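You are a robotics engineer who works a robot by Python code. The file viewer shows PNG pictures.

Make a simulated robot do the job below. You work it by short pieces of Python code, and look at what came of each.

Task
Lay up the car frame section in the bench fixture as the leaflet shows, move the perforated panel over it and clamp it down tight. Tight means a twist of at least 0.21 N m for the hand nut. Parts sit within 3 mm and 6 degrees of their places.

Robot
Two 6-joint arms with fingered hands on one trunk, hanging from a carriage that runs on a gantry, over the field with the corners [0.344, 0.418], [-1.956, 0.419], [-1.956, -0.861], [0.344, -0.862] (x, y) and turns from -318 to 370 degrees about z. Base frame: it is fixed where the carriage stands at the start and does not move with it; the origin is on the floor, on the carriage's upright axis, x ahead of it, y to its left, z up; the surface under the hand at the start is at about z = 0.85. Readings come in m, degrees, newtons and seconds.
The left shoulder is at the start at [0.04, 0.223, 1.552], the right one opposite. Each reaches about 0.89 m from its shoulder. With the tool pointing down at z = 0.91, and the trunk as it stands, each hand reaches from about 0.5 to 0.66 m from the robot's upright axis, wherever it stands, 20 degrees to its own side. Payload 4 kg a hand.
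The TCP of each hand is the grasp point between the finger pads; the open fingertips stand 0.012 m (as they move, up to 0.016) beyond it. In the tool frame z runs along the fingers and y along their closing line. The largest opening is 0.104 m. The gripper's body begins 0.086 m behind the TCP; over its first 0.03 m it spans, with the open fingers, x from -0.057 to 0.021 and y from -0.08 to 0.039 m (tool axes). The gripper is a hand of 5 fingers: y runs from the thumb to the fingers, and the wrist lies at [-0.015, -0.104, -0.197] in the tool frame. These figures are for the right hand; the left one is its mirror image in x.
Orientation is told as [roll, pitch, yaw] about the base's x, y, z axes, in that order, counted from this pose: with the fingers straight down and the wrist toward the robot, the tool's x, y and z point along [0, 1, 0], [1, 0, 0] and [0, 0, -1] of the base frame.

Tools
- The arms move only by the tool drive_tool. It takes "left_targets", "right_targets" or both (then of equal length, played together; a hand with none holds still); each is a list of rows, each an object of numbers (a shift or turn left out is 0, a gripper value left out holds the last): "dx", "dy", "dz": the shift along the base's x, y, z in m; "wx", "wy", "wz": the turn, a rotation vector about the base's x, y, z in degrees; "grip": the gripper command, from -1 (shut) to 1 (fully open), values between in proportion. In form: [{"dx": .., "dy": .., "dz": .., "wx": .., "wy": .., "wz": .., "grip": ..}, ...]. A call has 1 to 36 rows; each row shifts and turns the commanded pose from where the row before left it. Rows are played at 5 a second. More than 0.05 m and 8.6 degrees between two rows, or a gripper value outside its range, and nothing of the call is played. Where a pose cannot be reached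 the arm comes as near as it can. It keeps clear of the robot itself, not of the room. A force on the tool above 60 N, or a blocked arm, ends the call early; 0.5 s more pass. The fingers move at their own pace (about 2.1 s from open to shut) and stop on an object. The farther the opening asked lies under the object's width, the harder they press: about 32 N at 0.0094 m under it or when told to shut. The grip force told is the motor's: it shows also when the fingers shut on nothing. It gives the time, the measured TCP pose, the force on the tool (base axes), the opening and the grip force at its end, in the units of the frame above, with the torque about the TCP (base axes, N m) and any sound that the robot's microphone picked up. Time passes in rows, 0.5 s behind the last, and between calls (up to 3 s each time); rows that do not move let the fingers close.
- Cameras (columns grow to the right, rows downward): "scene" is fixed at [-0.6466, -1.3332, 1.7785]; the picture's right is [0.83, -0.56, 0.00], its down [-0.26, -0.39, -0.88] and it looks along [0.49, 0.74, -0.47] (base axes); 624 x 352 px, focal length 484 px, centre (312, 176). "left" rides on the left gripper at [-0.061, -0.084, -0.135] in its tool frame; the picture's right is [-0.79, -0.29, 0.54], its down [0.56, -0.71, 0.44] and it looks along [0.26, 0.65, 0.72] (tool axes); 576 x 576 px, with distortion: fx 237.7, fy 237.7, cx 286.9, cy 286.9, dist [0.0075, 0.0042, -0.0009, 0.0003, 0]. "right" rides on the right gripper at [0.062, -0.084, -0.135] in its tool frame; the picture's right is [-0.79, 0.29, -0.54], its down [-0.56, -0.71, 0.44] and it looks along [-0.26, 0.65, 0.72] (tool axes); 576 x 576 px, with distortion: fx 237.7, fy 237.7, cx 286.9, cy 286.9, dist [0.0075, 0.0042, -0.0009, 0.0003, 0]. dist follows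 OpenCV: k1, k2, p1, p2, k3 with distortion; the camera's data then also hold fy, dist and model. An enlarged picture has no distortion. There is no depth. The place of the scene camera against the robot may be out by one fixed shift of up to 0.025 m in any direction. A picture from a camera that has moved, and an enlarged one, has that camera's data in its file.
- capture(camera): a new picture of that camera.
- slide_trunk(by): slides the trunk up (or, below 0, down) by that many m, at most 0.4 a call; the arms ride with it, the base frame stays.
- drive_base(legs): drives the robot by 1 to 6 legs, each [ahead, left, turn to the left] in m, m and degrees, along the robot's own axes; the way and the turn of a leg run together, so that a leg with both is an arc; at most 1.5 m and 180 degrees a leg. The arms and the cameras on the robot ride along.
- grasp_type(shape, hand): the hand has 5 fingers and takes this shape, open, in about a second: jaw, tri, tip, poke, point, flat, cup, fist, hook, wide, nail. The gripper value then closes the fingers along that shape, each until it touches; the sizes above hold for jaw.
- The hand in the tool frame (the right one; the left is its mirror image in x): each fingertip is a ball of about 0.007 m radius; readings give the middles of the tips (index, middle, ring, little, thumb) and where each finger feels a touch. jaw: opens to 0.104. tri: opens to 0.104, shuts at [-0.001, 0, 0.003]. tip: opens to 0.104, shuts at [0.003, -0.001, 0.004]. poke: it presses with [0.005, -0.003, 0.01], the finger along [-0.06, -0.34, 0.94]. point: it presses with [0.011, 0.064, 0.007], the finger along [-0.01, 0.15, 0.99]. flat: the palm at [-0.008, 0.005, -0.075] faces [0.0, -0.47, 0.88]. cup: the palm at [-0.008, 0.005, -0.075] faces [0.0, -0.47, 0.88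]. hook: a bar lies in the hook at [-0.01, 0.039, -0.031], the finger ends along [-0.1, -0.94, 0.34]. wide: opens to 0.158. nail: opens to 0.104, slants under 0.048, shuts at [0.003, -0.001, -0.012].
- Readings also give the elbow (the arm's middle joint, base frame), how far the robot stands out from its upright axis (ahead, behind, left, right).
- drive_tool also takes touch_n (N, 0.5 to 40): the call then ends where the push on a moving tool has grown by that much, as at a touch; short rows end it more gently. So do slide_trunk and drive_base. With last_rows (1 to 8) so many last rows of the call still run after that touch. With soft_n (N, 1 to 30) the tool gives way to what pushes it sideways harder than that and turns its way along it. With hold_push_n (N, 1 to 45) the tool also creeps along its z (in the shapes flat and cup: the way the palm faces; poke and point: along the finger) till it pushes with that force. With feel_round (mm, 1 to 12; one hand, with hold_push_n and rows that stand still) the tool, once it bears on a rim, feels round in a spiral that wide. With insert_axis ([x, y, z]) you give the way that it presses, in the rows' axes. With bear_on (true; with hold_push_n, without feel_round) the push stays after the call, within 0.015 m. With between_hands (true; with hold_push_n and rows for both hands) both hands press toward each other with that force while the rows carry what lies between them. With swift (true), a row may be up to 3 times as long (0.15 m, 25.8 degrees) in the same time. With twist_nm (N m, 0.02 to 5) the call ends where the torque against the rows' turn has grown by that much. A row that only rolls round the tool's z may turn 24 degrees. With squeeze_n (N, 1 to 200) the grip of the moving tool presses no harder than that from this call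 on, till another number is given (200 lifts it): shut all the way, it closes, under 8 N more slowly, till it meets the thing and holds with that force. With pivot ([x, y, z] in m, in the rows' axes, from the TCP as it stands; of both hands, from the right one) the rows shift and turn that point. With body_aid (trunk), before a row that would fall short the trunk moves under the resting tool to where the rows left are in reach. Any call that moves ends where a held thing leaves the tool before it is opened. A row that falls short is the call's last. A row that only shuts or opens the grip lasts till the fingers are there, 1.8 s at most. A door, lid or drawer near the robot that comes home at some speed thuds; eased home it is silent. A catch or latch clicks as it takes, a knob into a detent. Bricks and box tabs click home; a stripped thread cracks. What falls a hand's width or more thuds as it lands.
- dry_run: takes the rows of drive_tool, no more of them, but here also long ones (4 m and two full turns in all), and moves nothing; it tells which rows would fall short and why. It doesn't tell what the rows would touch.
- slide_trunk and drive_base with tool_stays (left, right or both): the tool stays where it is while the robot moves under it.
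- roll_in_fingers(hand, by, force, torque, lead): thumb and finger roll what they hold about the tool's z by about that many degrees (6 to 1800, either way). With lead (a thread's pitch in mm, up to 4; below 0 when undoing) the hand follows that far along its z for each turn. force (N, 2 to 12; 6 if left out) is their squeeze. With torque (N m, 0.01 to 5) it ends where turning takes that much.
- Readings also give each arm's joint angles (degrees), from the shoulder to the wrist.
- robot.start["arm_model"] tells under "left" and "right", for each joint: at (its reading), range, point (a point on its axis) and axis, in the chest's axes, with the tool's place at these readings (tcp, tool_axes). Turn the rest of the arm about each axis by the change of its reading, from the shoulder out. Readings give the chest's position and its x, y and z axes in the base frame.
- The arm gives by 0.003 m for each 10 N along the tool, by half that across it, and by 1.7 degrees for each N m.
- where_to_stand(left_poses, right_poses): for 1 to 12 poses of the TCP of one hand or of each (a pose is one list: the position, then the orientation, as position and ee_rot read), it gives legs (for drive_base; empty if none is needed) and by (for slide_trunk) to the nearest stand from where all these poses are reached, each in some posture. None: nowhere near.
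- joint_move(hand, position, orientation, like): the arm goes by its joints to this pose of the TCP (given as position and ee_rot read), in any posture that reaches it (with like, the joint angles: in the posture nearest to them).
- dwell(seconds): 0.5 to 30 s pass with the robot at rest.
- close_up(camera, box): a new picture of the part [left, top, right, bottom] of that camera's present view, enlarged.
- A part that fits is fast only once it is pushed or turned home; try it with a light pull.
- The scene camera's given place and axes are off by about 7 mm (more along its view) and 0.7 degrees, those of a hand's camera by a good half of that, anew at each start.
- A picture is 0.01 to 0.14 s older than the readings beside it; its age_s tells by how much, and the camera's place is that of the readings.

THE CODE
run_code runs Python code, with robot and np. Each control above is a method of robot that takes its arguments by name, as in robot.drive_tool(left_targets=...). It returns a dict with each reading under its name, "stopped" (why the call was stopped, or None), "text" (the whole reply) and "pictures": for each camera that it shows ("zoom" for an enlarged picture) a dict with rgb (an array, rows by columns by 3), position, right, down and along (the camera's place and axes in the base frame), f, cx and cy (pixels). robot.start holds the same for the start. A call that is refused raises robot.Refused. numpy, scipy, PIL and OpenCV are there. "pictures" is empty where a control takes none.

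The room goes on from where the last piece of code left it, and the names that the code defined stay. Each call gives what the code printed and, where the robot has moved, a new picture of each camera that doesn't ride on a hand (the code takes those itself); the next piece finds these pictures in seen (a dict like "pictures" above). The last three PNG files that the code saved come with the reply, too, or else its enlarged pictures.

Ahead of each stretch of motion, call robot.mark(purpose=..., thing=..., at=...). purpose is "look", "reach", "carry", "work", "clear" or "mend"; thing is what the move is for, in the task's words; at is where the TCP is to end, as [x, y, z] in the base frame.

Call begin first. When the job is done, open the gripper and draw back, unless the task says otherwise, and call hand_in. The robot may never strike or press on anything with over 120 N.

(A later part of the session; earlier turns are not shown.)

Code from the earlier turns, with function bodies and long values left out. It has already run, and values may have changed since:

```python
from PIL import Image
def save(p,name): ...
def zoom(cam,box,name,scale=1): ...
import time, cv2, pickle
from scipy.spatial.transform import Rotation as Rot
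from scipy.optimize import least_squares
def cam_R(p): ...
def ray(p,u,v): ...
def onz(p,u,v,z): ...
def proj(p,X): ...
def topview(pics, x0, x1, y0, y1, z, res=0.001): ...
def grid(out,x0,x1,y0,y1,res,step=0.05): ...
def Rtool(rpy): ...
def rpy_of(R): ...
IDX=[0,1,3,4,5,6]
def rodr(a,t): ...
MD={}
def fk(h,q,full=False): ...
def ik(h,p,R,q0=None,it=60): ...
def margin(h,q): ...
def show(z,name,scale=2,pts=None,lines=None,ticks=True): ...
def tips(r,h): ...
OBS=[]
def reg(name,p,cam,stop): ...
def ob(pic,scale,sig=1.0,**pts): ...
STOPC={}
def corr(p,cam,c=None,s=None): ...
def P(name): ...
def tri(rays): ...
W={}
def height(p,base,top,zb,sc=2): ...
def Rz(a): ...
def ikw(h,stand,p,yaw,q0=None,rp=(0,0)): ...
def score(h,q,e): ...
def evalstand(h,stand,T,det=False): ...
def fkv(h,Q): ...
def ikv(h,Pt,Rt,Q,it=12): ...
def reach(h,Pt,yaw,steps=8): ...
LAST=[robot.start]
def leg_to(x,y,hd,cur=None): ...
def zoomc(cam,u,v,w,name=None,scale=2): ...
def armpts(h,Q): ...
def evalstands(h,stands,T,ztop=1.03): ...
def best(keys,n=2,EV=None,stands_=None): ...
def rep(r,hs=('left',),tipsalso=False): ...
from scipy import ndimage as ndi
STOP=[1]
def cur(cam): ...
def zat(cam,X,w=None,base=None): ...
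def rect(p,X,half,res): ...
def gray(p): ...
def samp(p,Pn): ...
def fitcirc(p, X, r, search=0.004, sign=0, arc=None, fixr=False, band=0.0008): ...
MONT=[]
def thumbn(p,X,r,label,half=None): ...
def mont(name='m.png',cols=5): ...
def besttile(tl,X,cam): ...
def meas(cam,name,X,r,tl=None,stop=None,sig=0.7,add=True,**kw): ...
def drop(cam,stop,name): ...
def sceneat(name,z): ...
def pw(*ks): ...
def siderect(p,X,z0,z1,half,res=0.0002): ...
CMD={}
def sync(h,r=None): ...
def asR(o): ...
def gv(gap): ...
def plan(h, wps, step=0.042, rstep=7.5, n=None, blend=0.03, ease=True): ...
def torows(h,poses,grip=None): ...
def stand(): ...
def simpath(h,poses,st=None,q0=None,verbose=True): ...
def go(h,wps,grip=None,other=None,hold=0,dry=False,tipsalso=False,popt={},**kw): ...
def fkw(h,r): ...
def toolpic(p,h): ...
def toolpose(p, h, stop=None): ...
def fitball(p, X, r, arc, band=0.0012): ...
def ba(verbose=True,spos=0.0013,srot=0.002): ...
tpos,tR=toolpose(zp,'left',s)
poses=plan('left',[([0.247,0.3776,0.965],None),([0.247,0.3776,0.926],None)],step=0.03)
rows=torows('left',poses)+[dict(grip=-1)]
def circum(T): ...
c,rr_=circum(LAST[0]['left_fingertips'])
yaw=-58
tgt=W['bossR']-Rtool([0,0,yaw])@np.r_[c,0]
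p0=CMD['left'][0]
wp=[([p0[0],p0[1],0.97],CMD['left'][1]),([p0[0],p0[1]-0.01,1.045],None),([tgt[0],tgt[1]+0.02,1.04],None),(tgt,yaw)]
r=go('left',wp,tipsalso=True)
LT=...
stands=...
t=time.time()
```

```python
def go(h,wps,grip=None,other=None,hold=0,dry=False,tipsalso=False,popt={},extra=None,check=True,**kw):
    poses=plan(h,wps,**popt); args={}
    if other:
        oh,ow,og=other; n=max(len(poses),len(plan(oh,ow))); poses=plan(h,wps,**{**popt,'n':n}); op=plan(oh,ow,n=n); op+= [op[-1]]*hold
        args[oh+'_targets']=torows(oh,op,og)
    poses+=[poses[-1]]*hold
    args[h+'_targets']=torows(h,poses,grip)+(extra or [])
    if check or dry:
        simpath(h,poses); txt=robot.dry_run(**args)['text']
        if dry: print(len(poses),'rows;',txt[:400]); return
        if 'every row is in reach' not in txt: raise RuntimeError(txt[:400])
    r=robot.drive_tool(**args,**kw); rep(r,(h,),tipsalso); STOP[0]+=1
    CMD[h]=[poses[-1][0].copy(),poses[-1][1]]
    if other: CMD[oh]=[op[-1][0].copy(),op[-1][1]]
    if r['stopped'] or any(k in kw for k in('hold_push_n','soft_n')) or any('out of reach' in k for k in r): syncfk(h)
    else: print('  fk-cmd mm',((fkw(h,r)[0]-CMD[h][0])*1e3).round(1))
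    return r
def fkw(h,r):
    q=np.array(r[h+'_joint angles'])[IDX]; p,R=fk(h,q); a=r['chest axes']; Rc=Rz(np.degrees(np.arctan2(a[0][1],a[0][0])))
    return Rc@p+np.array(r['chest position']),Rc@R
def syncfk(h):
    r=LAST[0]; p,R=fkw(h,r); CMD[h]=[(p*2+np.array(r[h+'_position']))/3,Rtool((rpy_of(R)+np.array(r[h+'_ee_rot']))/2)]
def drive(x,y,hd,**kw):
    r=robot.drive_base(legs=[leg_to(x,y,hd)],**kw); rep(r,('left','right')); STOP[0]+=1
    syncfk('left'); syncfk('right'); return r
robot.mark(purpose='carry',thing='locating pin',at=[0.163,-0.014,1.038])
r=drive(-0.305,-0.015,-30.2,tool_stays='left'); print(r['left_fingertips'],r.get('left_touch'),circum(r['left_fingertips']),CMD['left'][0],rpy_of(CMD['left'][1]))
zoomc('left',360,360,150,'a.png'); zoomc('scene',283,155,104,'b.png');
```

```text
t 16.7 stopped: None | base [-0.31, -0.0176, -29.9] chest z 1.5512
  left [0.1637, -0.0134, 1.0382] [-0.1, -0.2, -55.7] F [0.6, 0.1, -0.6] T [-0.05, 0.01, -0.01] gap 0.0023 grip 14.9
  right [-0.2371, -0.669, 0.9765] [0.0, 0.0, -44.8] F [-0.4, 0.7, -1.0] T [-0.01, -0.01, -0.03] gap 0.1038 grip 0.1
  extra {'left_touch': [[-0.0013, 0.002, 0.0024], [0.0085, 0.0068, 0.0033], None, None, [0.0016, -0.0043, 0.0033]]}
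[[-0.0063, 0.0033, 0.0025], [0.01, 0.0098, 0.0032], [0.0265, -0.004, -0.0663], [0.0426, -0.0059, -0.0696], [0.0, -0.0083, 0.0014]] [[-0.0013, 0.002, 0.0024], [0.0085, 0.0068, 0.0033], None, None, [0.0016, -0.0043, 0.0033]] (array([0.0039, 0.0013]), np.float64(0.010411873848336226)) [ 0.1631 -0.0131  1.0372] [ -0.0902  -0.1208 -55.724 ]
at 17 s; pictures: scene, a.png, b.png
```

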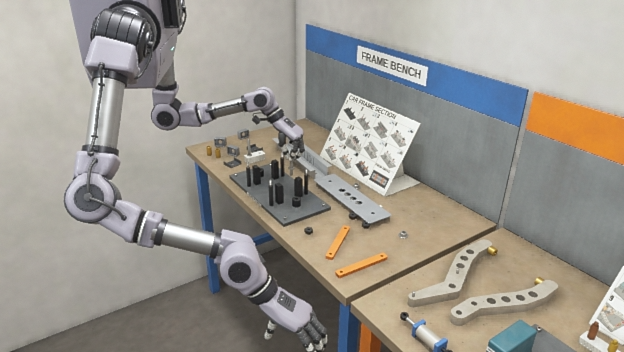

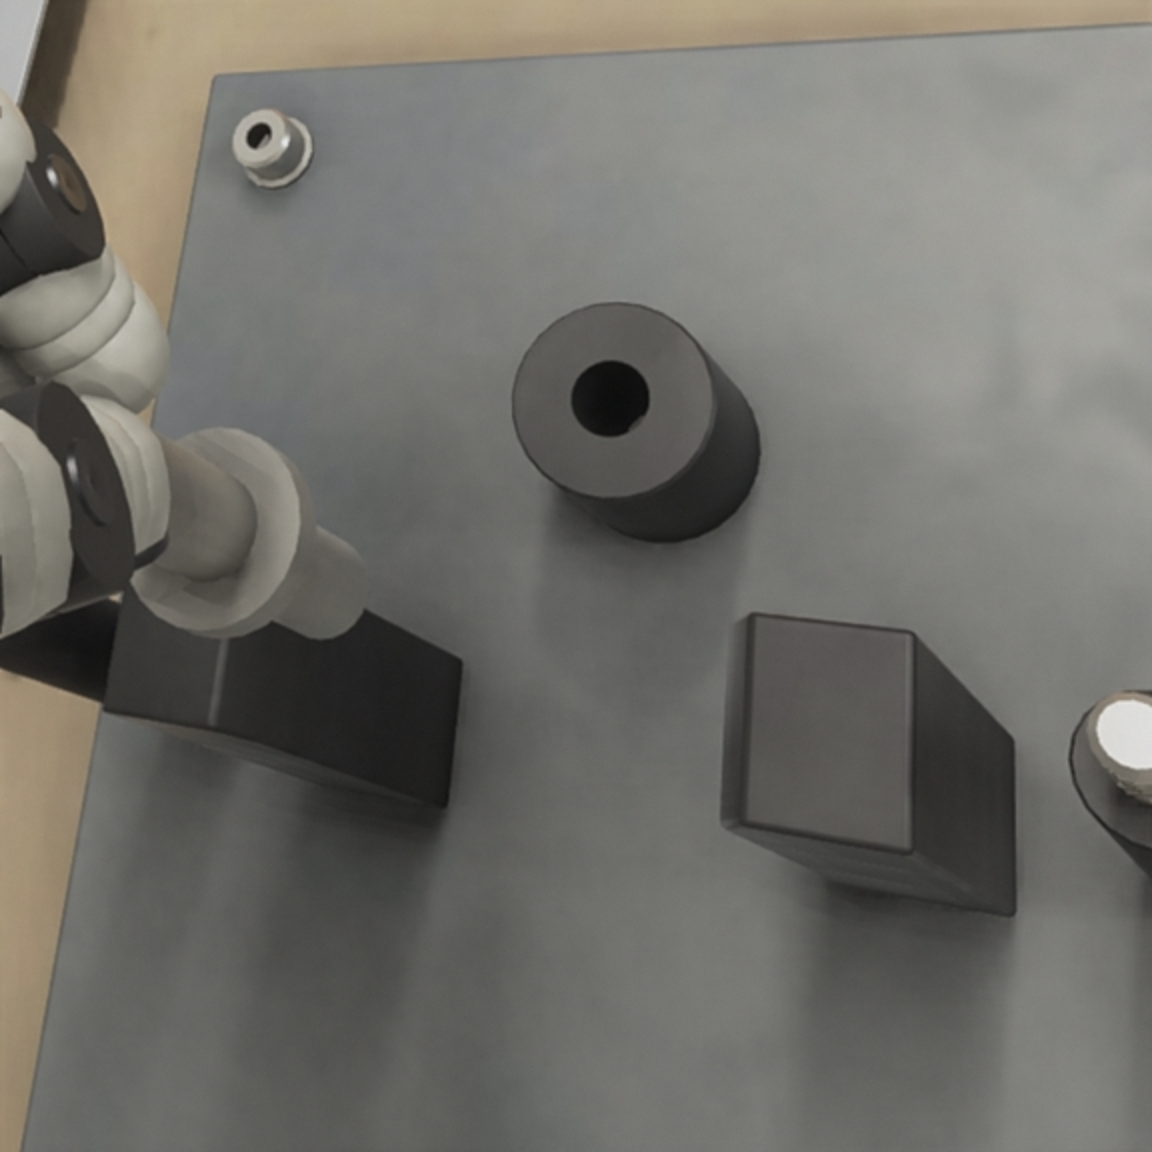

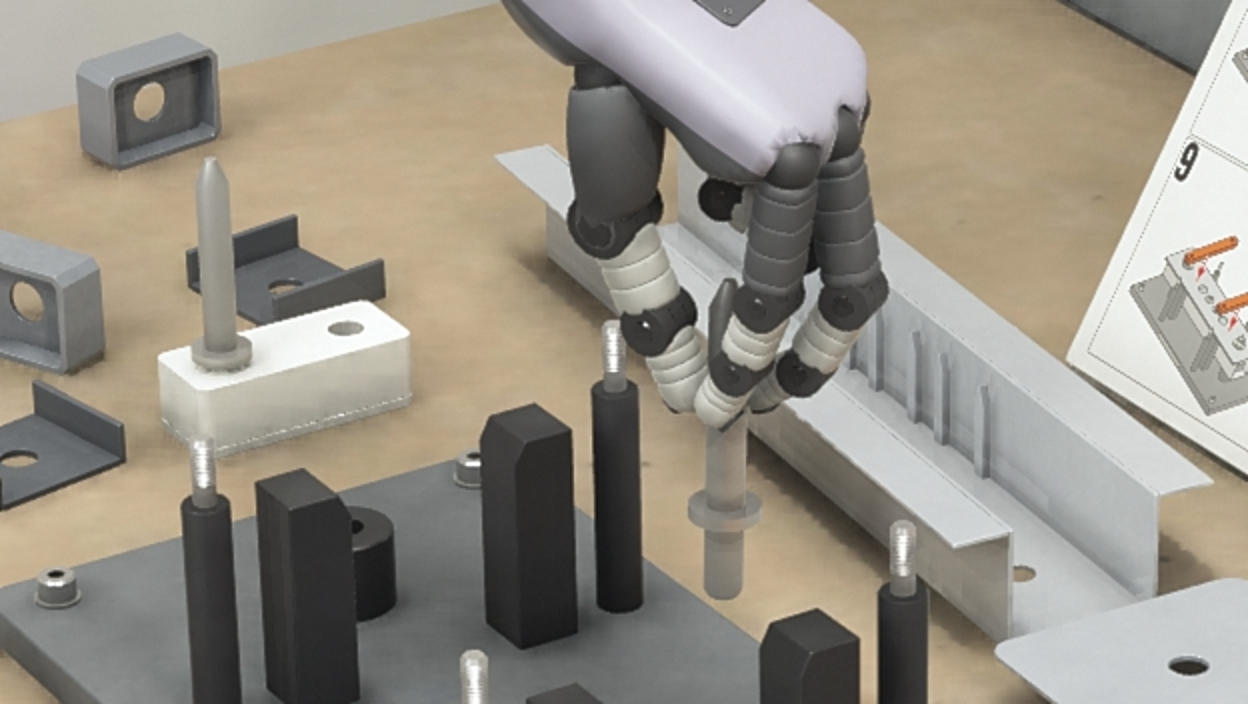

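```python
FEAT={'bossL':(.0061,1),'bossR':(.0061,1),'scNL':(.003,1),'scFL':(.003,1),'scFR':(.003,1),'scNR':(.003,1),'stNL':(.003,0),'stFL':(.003,0),'stFR':(.003,0),'stNR':(.003,0),
      'pnL':(.0066,1),'pnR':(.0066,1),'pn1':(.0133,1),'pn4':(.0133,1),'col1':(.0064,1),'col2':(.0064,1),'nut1':(.0042,1),'nut2':(.0042,1),'nut3':(.0042,1),'b1F':(.00475,1),'b1N':(.00475,1),'b2F':(.00475,1),'b2N':(.00475,1)}
TOOL={}
def loc(h,feats=None,setcmd=True,verbose=True,search=0.004):
    s=STOP[0]; raw=robot.capture(camera=h)['pictures'][h]; base=corr(raw,h); got=[]
    for k in feats or FEAT:
        if k not in W: continue
        c=cam_R(base)@(W[k]-base['position']); u,v=proj(base,W[k])[0]
        if c[2]<0.03 or not(8<u<568 and 8<v<568) or np.linalg.norm(c)>0.62 or (base['position'][2]-W[k][2])/np.linalg.norm(c)<0.35: continue
        if u<330 and 225<v and v>225+(u-230)*1.0 and v<470-(0 if u>60 else -100) and feats is None: continue
        z=zoomc(h,u,v,96); p=corr(z,h); r0,sg=FEAT[k]
        C,rr,q=fitcirc(p,W[k],r0,search=search,sign=sg,band=0.0005)
        ok=abs(rr-r0)<0.0002 and q<0.06*max(1,np.linalg.norm(c)/0.3)
        if ok: got.append((k,z,proj(p,C)[0]))
        thumbn(p,C,rr,k+(' ok' if ok else ' NO'))
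    def f(x):
        e=[(proj(corr(z,h,None,x),W[k])[0]-uv)/1.0 for k,z,uv in got]; e=np.ravel(e); e=np.sign(e)*np.sqrt(2*np.log1p(e*e/4))*2
        return np.r_[e,x[:3]/0.0013,x[3:]/0.002]
    sol=least_squares(f,np.zeros(6),x_scale=1e-3); STOPC[(h,s)]=sol.x
    for k,z,uv in got:
        e=proj(corr(z,h,None,sol.x),W[k])[0]-uv
        if np.abs(e).max()<4: pn='%s_%s_%s'%(h,s,k); reg(pn,{a:b for a,b in z.items() if a!='_g'},h,s); OBS[:]=[o for o in OBS if o[0]!=pn]; OBS.append((pn,k,uv[0],uv[1],0.7))
    tp,tR=toolpose(raw,h,s); TOOL[h]=(tp,tR)
    if verbose: print('loc',h,[(k,float(np.abs(proj(corr(z,h,None,sol.x),W[k])[0]-uv).max().round(1))) for k,z,uv in got],'\n  corr',(sol.x[:3]*1e3).round(1),np.degrees(sol.x[3:]).round(2),'tool',tp,rpy_of(tR).round(2),'-cmd',((tp-CMD[h][0])*1e3).round(1),(rpy_of(tR)-rpy_of(CMD[h][1])).round(2))
    if setcmd: CMD[h]=[tp.copy(),tR.copy()]
    return tp,tR
def view(cam,X,w=None):
    raw=robot.capture(camera=cam)['pictures'][cam]; sc=STOPC.get((cam,STOP[0])); u,v=proj(corr(raw,cam,None,sc),X)[0]
    return corr(zoomc(cam,u,v,w or (104 if cam=='scene' else 96)),cam,None,sc)
# ---- edge models: functions (camera position in the part's frame) -> points, tangents
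def e_line(a,b,n=12):
    a,b=np.array(a,float),np.array(b,float); t=np.linspace(0.04,0.96,n)[:,None]; return a+(b-a)*t,np.tile((b-a)/np.linalg.norm(b-a),(n,1))
def e_circ(c,r,z,cam=None,arc=(-180,180),n=30):
    a0=0 if cam is None else np.arctan2(cam[1]-c[1],cam[0]-c[0]); a=a0+np.radians(np.linspace(arc[0],arc[1],n,endpoint=False))
    return np.c_[c[0]+r*np.cos(a),c[1]+r*np.sin(a),np.full(n,z)],np.c_[-np.sin(a),np.cos(a),0*a]
def e_sil(c,r,z0,z1,cam,n=12):
    d=cam[:2]-np.array(c[:2]); a0=np.arctan2(d[1],d[0]); da=np.arccos(min(1,r/np.linalg.norm(d))); out=[]
    for a in (a0-da,a0+da):
        x,y=c[0]+r*np.cos(a),c[1]+r*np.sin(a); out.append(e_line([x,y,z0],[x,y,z1],n))
    return out
def edgefit(views,t,R,prior=(0.01,0.01,0.01,0.1,0.1,0.1),ranges=(12,7,4,3,2),name=None,verbose=True,scale=2):
    # views: list of (picture, model fn); pose: X=R@x+t ; prior in base axes
    t0,R0_=np.array(t,float),np.array(R,float); x=np.zeros(6); prior=np.array(prior,float)
    pose=lambda x:(t0+x[:3],Rot.from_rotvec(x[3:]).as_matrix()@R0_)
    for rg in ranges:
        t,R=pose(x); D=[]
        for p,fn in views:
            E=fn(R.T@(np.asarray(p['position'])-t)); X=np.vstack([e[0] for e in E]); T=np.vstack([e[1] for e in E])
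            uv=proj(p,X@R.T+t); tv=proj(p,(X+T*1e-4)@R.T+t)-uv; tv/=np.linalg.norm(tv,axis=1)[:,None]+1e-12; nv=np.c_[-tv[:,1],tv[:,0]]
            hh,ww=p['rgb'].shape[:2]; m=(uv[:,0]>3)&(uv[:,0]<ww-4)&(uv[:,1]>3)&(uv[:,1]<hh-4); X,uv,tv,nv=X[m],uv[m],tv[m],nv[m]
            ss=np.arange(-rg-0.75,rg+0.76,0.25); g=gray(p); prof=0
            for k in (-1.5,0,1.5):
                Q=uv[:,None]+nv[:,None]*ss[None,:,None]+k*tv[:,None]; prof=prof+np.stack([ndi.map_coordinates(g[...,c],[Q[...,1],Q[...,0]],order=1,mode='nearest') for c in range(3)],-1)/3
            gr=np.linalg.norm(prof[:,6:]-prof[:,:-6],axis=-1); sm=ss[3:-3]
            pk=np.zeros_like(gr); pk[:,1:-1]=np.where((gr[:,1:-1]>=gr[:,2:])&(gr[:,1:-1]>=gr[:,:-2]),gr[:,1:-1],0)
            k=(np.sqrt(pk)*np.exp(-0.5*(sm/rg)**2)).argmax(1); st_=pk[np.arange(len(k)),k]; w=np.clip((st_-2)/8,0,1)
            D.append((p,X,uv+nv*sm[k][:,None],nv,w))
        sg=max(0.5,rg/5)
        def f(x):
            t,R=pose(x); e=np.concatenate([w*np.einsum('ni,ni->n',proj(p,X@R.T+t)-q,nv) for p,X,q,nv,w in D])/sg
            return np.r_[np.sign(e)*np.sqrt(np.log1p(e*e)),x/prior]
        sol=least_squares(f,x,x_scale=1e-3); x=sol.x
    t,R=pose(x); sd=np.sqrt(np.diag(np.linalg.inv(sol.jac.T@sol.jac))); ims=[]; inl=[]
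    for p,X,q,nv,w in D:
        e=np.einsum('ni,ni->n',proj(p,X@R.T+t)-q,nv); ok=(np.abs(e)<1.0)&(w>0.2); inl.append('%d/%d'%(ok.sum(),len(ok)))
        if name:
            im=np.array(Image.fromarray(np.asarray(p['rgb']).astype('uint8')).resize((p['rgb'].shape[1]*scale,p['rgb'].shape[0]*scale),Image.BICUBIC)); U=(proj(p,X@R.T+t)+0.5)*scale-0.5
            for u,o in zip(U,ok): cv2.circle(im,(int(round(u[0])),int(round(u[1]))),1,(0,255,0) if o else (255,0,0),-1)
            if len(U):
                a=np.maximum(U.min(0).astype(int)-50,0); b=U.max(0).astype(int)+50; ims.append(im[a[1]:b[1],a[0]:b[0]])
    if name and ims:
        H=max(i.shape[0] for i in ims); im=np.hstack([np.pad(i,((0,H-i.shape[0]),(0,4),(0,0))) for i in ims]); Image.fromarray(im).save(name)
    if verbose: print('fit t',t,'rpy',Rot.from_matrix(R).as_euler('xyz',degrees=True).round(2),'inl',inl,'sd',(sd[:3]*1e3).round(2),np.degrees(sd[3:]).round(2))
    return t,R
# pin frame: origin at the collar's underside
SH=0.024
def pin_hand(c): return e_sil((0,0),.006,0.004,0.017,c,8)+[e_circ((0,0),.011,0.004,c,(-130,130)),e_circ((0,0),.011,0,c,(-80,80),16),e_circ((0,0),.006,0.004,c,(-80,80),14)]+e_sil((0,0),.006,-SH+0.002,-0.014,c,6)
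def pin_scene(c): return e_sil((0,0),.006,0.010,0.030,c,14)+e_sil((0,0),.006,-SH+0.002,-0.008,c,12)+[e_circ((0,0),.011,0.004,c,(-130,130)),e_circ((0,0),.011,0,c,(-80,80),16)]
tp,tR=loc('left'); mont()
X0=tp+tR@[0.005,0,0.045]; vh=view('left',X0); vs=view('scene',X0)
t,R=edgefit([(vh,pin_hand),(vs,pin_scene)],X0,np.eye(3),prior=(.005,.005,.003,.06,.06,1e-4),ranges=(20,12,7,4,3,2),name='a.png')
print('in tool',tR.T@(t-tp),tR.T@R[:,2])
Image.fromarray(siderect(vs,t,0.955,1.075,0.025,0.00015)).save('b.png')
```

```text
loc left [('bossR', 0.3), ('scFR', 0.2), ('scNR', 0.7), ('stNR', 0.4), ('pnR', 0.3), ('col2', 0.1), ('nut1', 0.5), ('nut2', 0.2), ('nut3', 0.1), ('b1F', 0.2), ('b1N', 0.0), ('b2F', 0.1), ('b2N', 0.7)] 
  corr [0.5 0.5 0.4] [-0.1   0.01  0.11] tool [ 0.164  -0.014   1.0381] [ -0.29  -0.14 -55.74] -cmd [ 0.9 -0.9  0.9] [-0.2  -0.02 -0.01]
fit t [ 0.1676 -0.0122  0.9923] rpy [0.97 1.96 0.02] inl ['75/88', '96/98'] sd [0.04 0.02 0.06] [0.07 0.15 0.01]
in tool [0.0042 0.0004 0.0458] [ 0.0137  0.0357 -0.9993]
at 17 s; pictures: m.png, a.png, b.png
```

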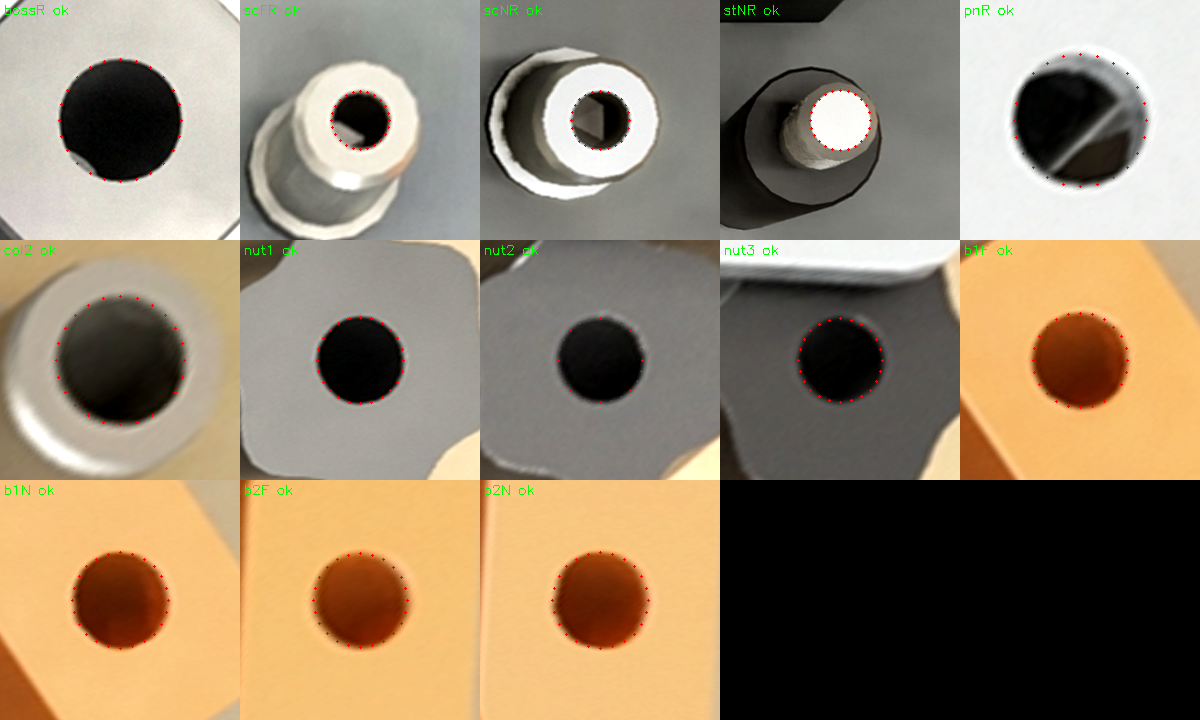

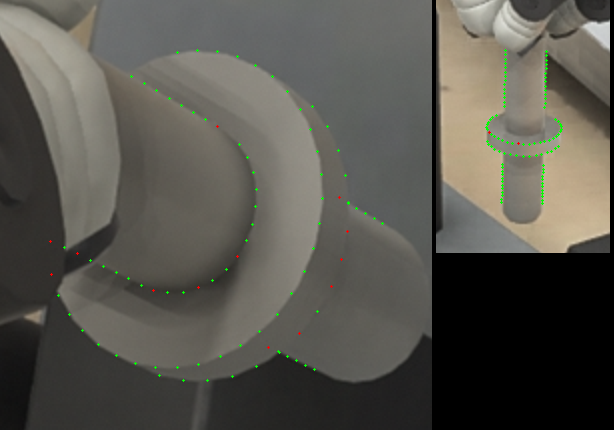

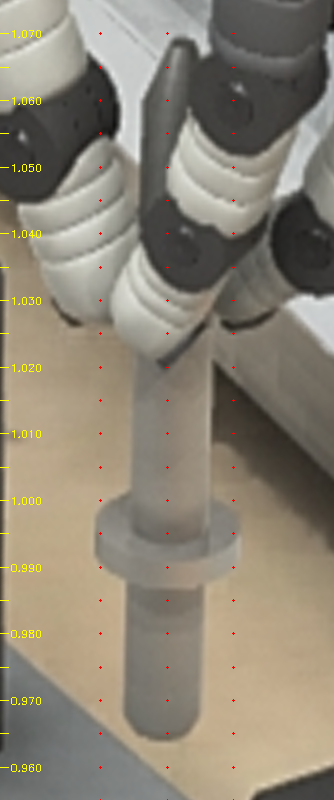

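```python
SH=0.026
HELD={}
def hold(h,t,R):
    tp,tR=TOOL[h]; HELD[h]=(tR.T@(t-tp),tR.T@R); print('held',HELD[h][0],'axis in tool',HELD[h][1][:,2])
def upright(h,X,dyaw=0,Rcur=None):
    # tool pose that puts the held part's origin at X with its z axis vertical
    tR=CMD[h][1] if Rcur is None else Rcur; a=tR@HELD[h][1][:,2]; ax=np.cross(a,[0,0,1]); Rn=Rz(dyaw)@Rot.from_rotvec(ax/max(np.linalg.norm(ax),1e-9)*np.arcsin(np.linalg.norm(ax))).as_matrix()@tR
    return np.asarray(X)-Rn@HELD[h][0],Rn
def heldnow(h):
    tp,tR=TOOL[h]; return tp+tR@HELD[h][0],tR@HELD[h][1]
hold('left',t,R)
B=W['bossR']; pt,Rn=upright('left',B+[0,0,SH+0.004])
robot.mark(purpose='carry',thing='locating pin',at=pt.tolist())
r=go('left',[(pt+[0,0,0.04],Rn),(pt,None)],tipsalso=True)
tp,tR=loc('left'); MONT.clear(); X0,Rr=heldnow('left'); vh=view('left',X0); vs=view('scene',X0)
t,R=edgefit([(vh,pin_hand),(vs,pin_scene)],X0,Rr,prior=(.003,.003,.002,.04,.04,1e-4),ranges=(14,8,4,3,2),name='a.png'); hold('left',t,R)
print('foot - boss mm',(t-R[:,2]*SH-B)*1e3); show(vh,'b.png',2)
```

```text
held [0.0042 0.0004 0.0458] axis in tool [ 0.0137  0.0357 -0.9993]
sim left: margin 5.3 sv 121 err 0.0 ymax 0.257 dq 6 q [ -9.  -6. 100.  14. -56. -33.]
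t 17.9 stopped: None | base [-0.31, -0.0177, -29.9] chest z 1.5512
  left [0.1533, -0.0596, 0.9695] [1.0, -2.1, -55.8] F [0.7, 0.1, -1.0] T [-0.01, -0.01, 0.01] gap 0.0023 grip 15.0
   tips [[-0.0063, 0.0033, 0.0025], [0.01, 0.0098, 0.0032], [0.0265, -0.004, -0.0663], [0.0426, -0.0059, -0.0696], [0.0, -0.0083, 0.0014]] q [-9.5, -5.7, 0.0, 100.6, 13.5, -56.3, -32.8]
  extra {'left_touch': [[-0.0009, 0.0027, 0.003], [0.008, 0.0072, 0.0031], None, None, [0.0018, -0.0042, 0.0033]], "left joints allow a turn about the tool's z of": [150.0, -10.0]}
  fk-cmd mm [-1.8 -0.7  0.4]
loc left [('scNR', 0.5), ('stNR', 0.2), ('col2', 0.5), ('nut1', 0.5), ('nut2', 0.4), ('nut3', 0.4), ('b1F', 0.4), ('b1N', 0.2), ('b2N', 0.8)] 
  corr [ 0.6  1.1 -0.5] [-0.02  0.18  0.02] tool [ 0.153  -0.0597  0.9706] [  0.82  -2.13 -55.82] -cmd [-0.8 -1.1  1. ] [ 0.03 -0.09 -0.07]
fit t [ 0.1581 -0.0586  0.9252] rpy [-0.09 -0.22 -0.06] inl ['78/88', '82/98'] sd [0.04 0.02 0.07] [0.07 0.15 0.01]
held [0.0041 0.0002 0.0455] axis in tool [ 0.0119  0.0337 -0.9994]
foot - boss mm [-0.7513 -1.0607  5.2643]
at 18 s; pictures: scene, a.png, b.png
```

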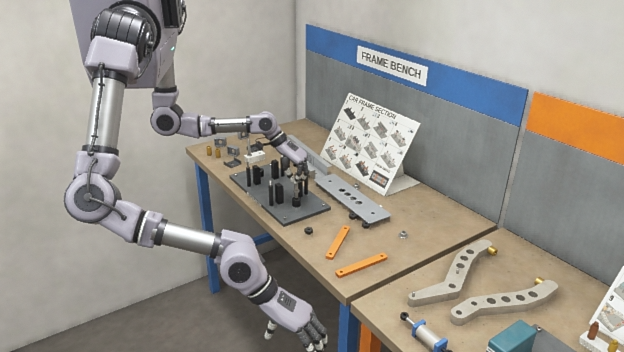

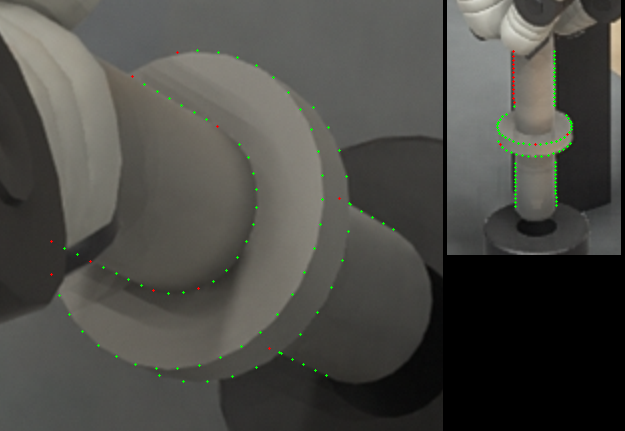

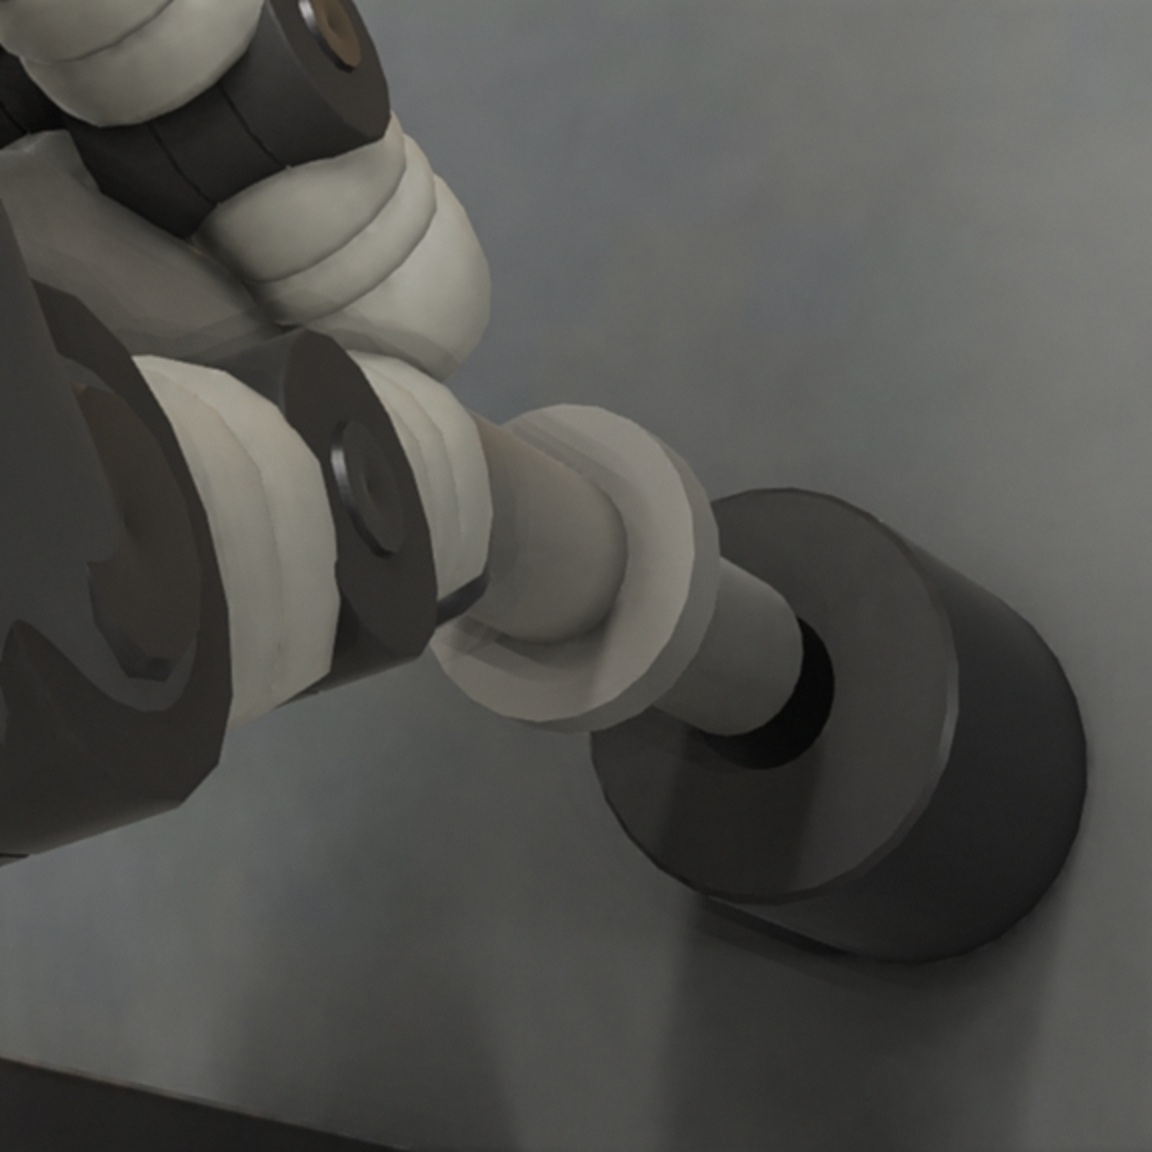

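```python
p1,Rn=upright('left',B+[0,0,SH+0.002]); p2,_=upright('left',B+[0,0,-0.002])
robot.mark(purpose='carry',thing='locating pin',at=p2.tolist())
r=go('left',[(p1,Rn),(p2,None)],popt=dict(step=0.004,blend=0.001),touch_n=6,tipsalso=True)
tp,tR=loc('left'); MONT.clear(); X0,Rr=heldnow('left'); vh=view('left',X0); vs=view('scene',X0); print('collar - boss mm',(X0-B)*1e3)
show(vh,'a.png',1); show(vs,'b.png',2)
```

```text
sim left: margin 5.5 sv 126 err 0.0 ymax 0.227 dq 1 q [ -8.  -5.  94.  15. -51. -34.]
t 20.7 stopped: stopped in row 10 (left hand): the force on the tool changed by as much as was asked; the commanded pose now lies on the row's line, as far along as the tool got | base [-0.3099, -0.0176, -29.9] chest z 1.5511
  left [0.1547, -0.0577, 0.9396] [1.0, -2.1, -55.8] F [-1.3, 0.3, 1.4] T [-0.01, 0.0, 0.0] gap 0.0032 grip 15.4
   tips [[-0.0063, 0.0033, 0.0025], [0.01, 0.0098, 0.0032], [0.0265, -0.004, -0.0663], [0.0426, -0.0059, -0.0696], [0.0, -0.0083, 0.0014]] q [-8.5, -4.7, 0.0, 93.9, 15.2, -50.8, -34.2]
  extra {'left_touch': [[0.0001, 0.0022, 0.0033], [0.0083, 0.0058, 0.0033], None, None, [0.003, -0.0043, 0.0022]], "left joints allow a turn about the tool's z of": [150.0, -20.0], 'stopped in row 10 (left hand)': "the force on the tool changed by as much as was asked; the commanded pose now lies on the row's line, as far along as the tool got"}
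loc left [('scNR', 0.8), ('stNR', 0.3), ('col2', 0.4), ('nut1', 0.7), ('nut2', 0.5), ('b2N', 0.9)] 
  corr [ 0.3  0.1 -1. ] [-0.18 -0.03  0.09] tool [ 0.155  -0.0585  0.9392] [  0.84  -2.11 -55.79] -cmd [ 1.  -1.2  1. ] [-0.17 -0.08 -0.  ]
collar - boss mm [ 1.1613  0.1826 -0.1091]
at 21 s; pictures: scene, a.png, b.png
```

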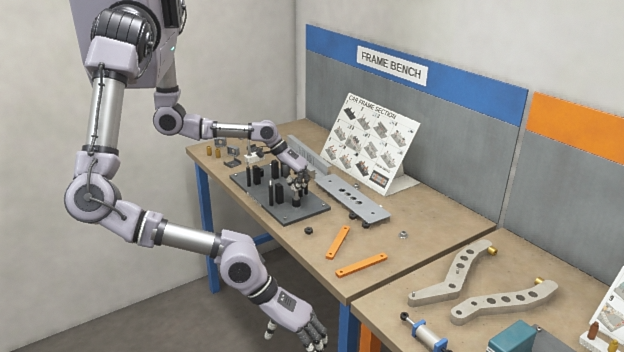

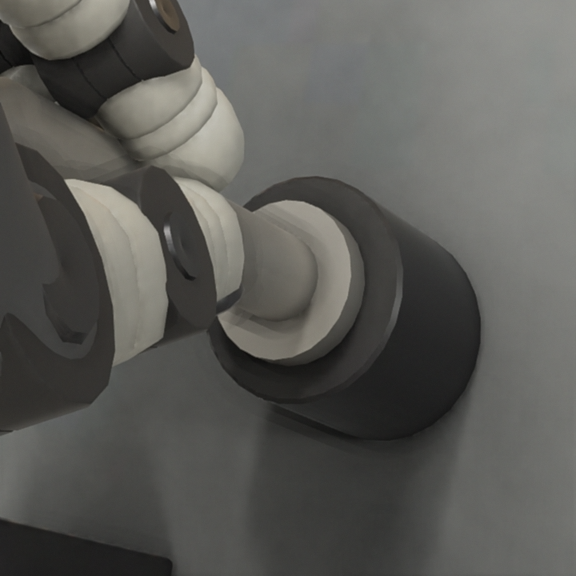

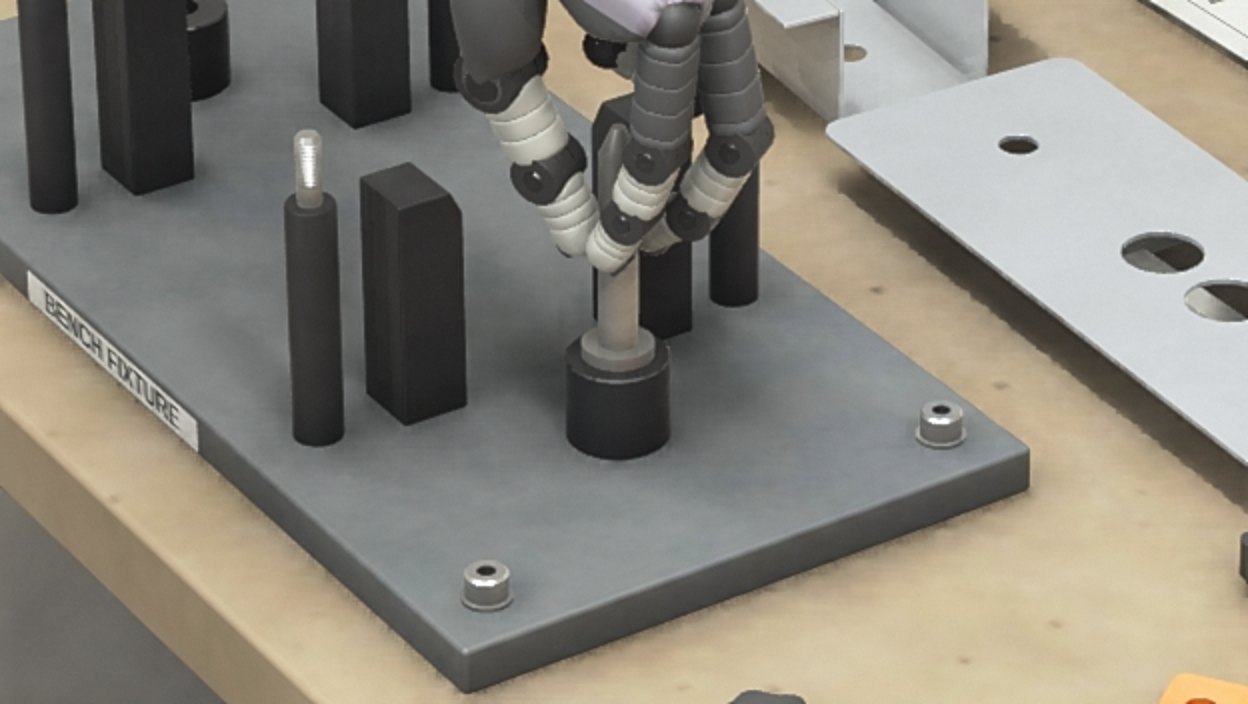

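```python
p0=CMD['left'][0]; PB=W['pinB']
for yaw in (-30,-40,-50):
    simpath('left',plan('left',[(p0+[0,0,0.065],CMD['left'][1]),([PB[0],PB[1],1.005],yaw),([PB[0],PB[1],0.925],None)]))
```

```text
sim left: margin 5.8 sv 14 err 0.0 ymax 0.560 dq 36 q [-34.  51.  80.  82. -15. -32.]
sim left: margin 5.8 sv 8 err 0.0 ymax 0.561 dq 44 q [-31.  53.  75. 105. -23. -61.]
sim left: margin 5.8 sv 18 err 0.0 ymax 0.556 dq 49 q [-26.  54.  69. 113. -33. -78.]
at 21 s; pictures: none, as the robot has not moved
```

```python
def simseq(h,wps,st,start=None,q0=None):
    sv_=CMD[h]; 
    if start is not None: CMD[h]=start
    poses=plan(h,wps); CMD[h]=sv_
    bx,by,hd,cz=st; Rb=Rz(hd); o=np.array([bx,by,cz])
    if q0 is None:
        p,R=start or CMD[h]; q0=ikv(h,(Rb.T@(p-o))[None],(Rb.T@R)[None],np.array(LAST[0][h+'_joint angles'])[IDX][None].astype(float),30)[0][0]
    q=q0; worst=[999,999,0,-9,0]
    for p,R in poses:
        Q,e,sv=ikv(h,(Rb.T@(p-o))[None],(Rb.T@R)[None],q[None],8); dq=np.abs(Q[0]-q).max(); q=Q[0]
        pp,RR,Pn,A,fe=armpts(h,Q); Wp=Pn[0]@Rb.T+o; fw=Rb@fe[0]+o
        worst=[min(worst[0],margin(h,q)),min(worst[1],sv[0]*1e3),max(worst[2],e[0]*1e3),max(worst[3],Wp[2,1]+0.085,Wp[4,1]+0.06,fw[1]+0.05),max(worst[4],dq)]
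    return 'm%3.0f sv%3.0f e%3.0f y%.2f dq%3.0f'%tuple(worst),q,poses[-1]
bx,by,hd,cz=stand()
for dz in (0,-0.05,-0.09):
  for yaw in (10,-5,-20,-40,-60):
    st=(bx,by,hd,cz+dz)
    a,q,e=simseq('left',[(p0+[0,0,0.065],CMD['left'][1]),([PB[0],PB[1],1.005],yaw),([PB[0],PB[1],0.925],None)],st)
    b,q,e=simseq('left',[([PB[0],PB[1],1.0],yaw),([.159,.212,1.0],yaw),([.159,.212,.94],None)],st,list(e),q)
    c,q,e=simseq('left',[([.159,.212,1.0],yaw),([.385,.262,1.0],-5),([.385,.262,.89],None)],st,list(e),q)
    d,q,e=simseq('left',[([.385,.262,1.03],-5),([.159,.078,1.03],0),([.159,.078,.937],None)],st,list(e),q)
    print(dz,yaw,'|',a,'|',b,'|',c,'|',d)
```

```text
0 10 | m  6 sv 52 e  0 y0.55 dq 15 | m 20 sv 59 e  0 y0.54 dq 11 | m 30 sv 35 e  0 y0.44 dq 15 | m 10 sv 54 e  0 y0.42 dq 14
0 -5 | m  6 sv 25 e  0 y0.56 dq 22 | m 17 sv 29 e  0 y0.55 dq 24 | m 32 sv 35 e  0 y0.46 dq 15 | m 10 sv 54 e  0 y0.42 dq 14
0 -20 | m  6 sv  2 e  0 y0.56 dq 38 | m 16 sv 17 e  0 y0.55 dq 38 | m 29 sv 35 e  0 y0.48 dq 15 | m 10 sv 54 e  0 y0.42 dq 14
0 -40 | m  6 sv  8 e  0 y0.56 dq 44 | m 14 sv 11 e  0 y0.56 dq 66 | m 28 sv 35 e  0 y0.51 dq 15 | m 10 sv 54 e  0 y0.42 dq 14
0 -60 | m  6 sv 27 e  0 y0.55 dq 30 | m 21 sv 27 e  0 y0.55 dq 27 | m 30 sv 35 e  0 y0.52 dq 15 | m 10 sv 54 e  0 y0.42 dq 14
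-0.05 10 | m  0 sv 10 e 85 y0.57 dq 31 | m  0 sv  0 e 48 y0.57 dq 47 | m 26 sv 71 e  0 y0.48 dq 10 | m  9 sv 80 e  0 y0.45 dq 10
-0.05 -5 | m  0 sv  1 e249 y0.57 dq 39 | m  0 sv  5 e302 y0.56 dq 26 | m  0 sv 33 e380 y0.49 dq  9 | m  0 sv 25 e346 y0.43 dq 14
-0.05 -20 | m  0 sv  0 e364 y0.56 dq 81 | m  0 sv  5 e349 y0.56 dq 63 | m 23 sv 63 e  0 y0.52 dq 10 | m  9 sv 80 e  0 y0.45 dq 10
-0.05 -40 | m  5 sv  2 e 40 y0.57 dq 94 | m  0 sv  0 e420 y0.56 dq101 | m  0 sv 45 e378 y0.42 dq  8 | m  0 sv 64 e387 y0.34 dq 12
-0.05 -60 | m  0 sv  0 e289 y0.56 dq 55 | m  0 sv  2 e256 y0.56 dq 48 | m 19 sv 38 e  0 y0.56 dq 17 | m  9 sv 80 e  0 y0.45 dq 10
-0.09 10 | m  1 sv  2 e113 y0.57 dq 30 | m  0 sv  4 e240 y0.57 dq 25 | m  0 sv 23 e316 y0.50 dq 17 | m  0 sv 21 e280 y0.46 dq 19
-0.09 -5 | m  0 sv  2 e 94 y0.57 dq 49 | m  0 sv  2 e171 y0.57 dq 49 | m 19 sv 42 e  0 y0.54 dq 11 | m  9 sv 78 e  0 y0.48 dq 12
-0.09 -20 | m  4 sv  1 e 78 y0.56 dq 41 | m  0 sv  1 e198 y0.57 dq 40 | m  0 sv 14 e316 y0.55 dq 30 | m  0 sv 21 e280 y0.46 dq 19
-0.09 -40 | m  2 sv  0 e 92 y0.57 dq 56 | m  2 sv  1 e 83 y0.56 dq 55 | m  0 sv  2 e316 y0.56 dq 60 | m  0 sv 21 e280 y0.46 dq 19
-0.09 -60 | m  0 sv  0 e186 y0.56 dq 87 | m  0 sv  1 e 64 y0.56 dq 41 | m  0 sv  0 e316 y0.56 dq 54 | m  0 sv 21 e280 y0.46 dq 19
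at 21 s; pictures: none, as the robot has not moved
```

```python
def release(h,gap,wps,grip=None,**kw):
    poses=plan(h,wps,**kw.pop('popt',{})); rows=[dict(grip=gv(gap))]+torows(h,poses,grip)
    simpath(h,poses); txt=robot.dry_run(**{h+'_targets':rows})['text']
    if 'every row is in reach' not in txt: raise RuntimeError(txt[:400])
    r=robot.drive_tool(**{h+'_targets':rows},**kw); rep(r,(h,)); STOP[0]+=1; CMD[h]=[poses[-1][0].copy(),poses[-1][1]]
    if r['stopped']: syncfk(h)
    return r
yaw=12; g=PB-Rtool([0,0,yaw])@[0.002,0.0005,0]
robot.mark(purpose='clear',thing='locating pin',at=(p0+[0,0,0.06]).tolist())
r=release('left',0.032,[(p0+[0,0,0.06],None)])
robot.mark(purpose='reach',thing='second locating pin',at=[g[0],g[1],0.98])
r=go('left',[([p0[0],p0[1]+0.02,1.01],None),([g[0],g[1]-0.01,1.01],None),([g[0],g[1],0.98],yaw)])
tp,tR=loc('left'); mont()
vh=view('left',PB); show(vh,'a.png',1,pts=[PB]); show(cur('left'),'b.png',2)
```

```text
sim left: margin 5.1 sv 129 err 0.0 ymax 0.227 dq 6 q [ -9.  -6. 106.  13. -62. -32.]
t 23.5 stopped: None | base [-0.3099, -0.0177, -29.9] chest z 1.5512
  left [0.1539, -0.0604, 0.9984] [0.8, -1.7, -55.8] F [-1.3, 0.1, 0.2] T [-0.03, -0.02, 0.0] gap 0.0316 grip 0.0
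  extra {"left joints allow a turn about the tool's z of": [100.0, -10.0]}
sim left: margin 6.9 sv 49 err 0.0 ymax 0.549 dq 14 q [-43.  48.  91.  -7. -30.  88.]
t 26.6 stopped: None | base [-0.3099, -0.0177, -29.9] chest z 1.5512
  left [0.1974, 0.3763, 0.9789] [-0.4, 0.3, 12.0] F [-0.9, -0.2, 0.8] T [0.01, 0.01, 0.05] gap 0.0316 grip 0.0
  extra {"left joints allow a turn about the tool's z of": [20.0, -140.0]}
  fk-cmd mm [-2.2  0.6 -1.4]
loc left [('scFL', 0.0)] 
  corr [-0.9 -0.2 -0.4] [-0.01  0.03 -0.01] tool [0.1964 0.3753 0.98  ] [-0.5   0.19 11.94] -cmd [-2.  -0.1  0. ] [-0.5   0.19 -0.06]
at 27 s; pictures: scene, m.png, a.png, b.png
```

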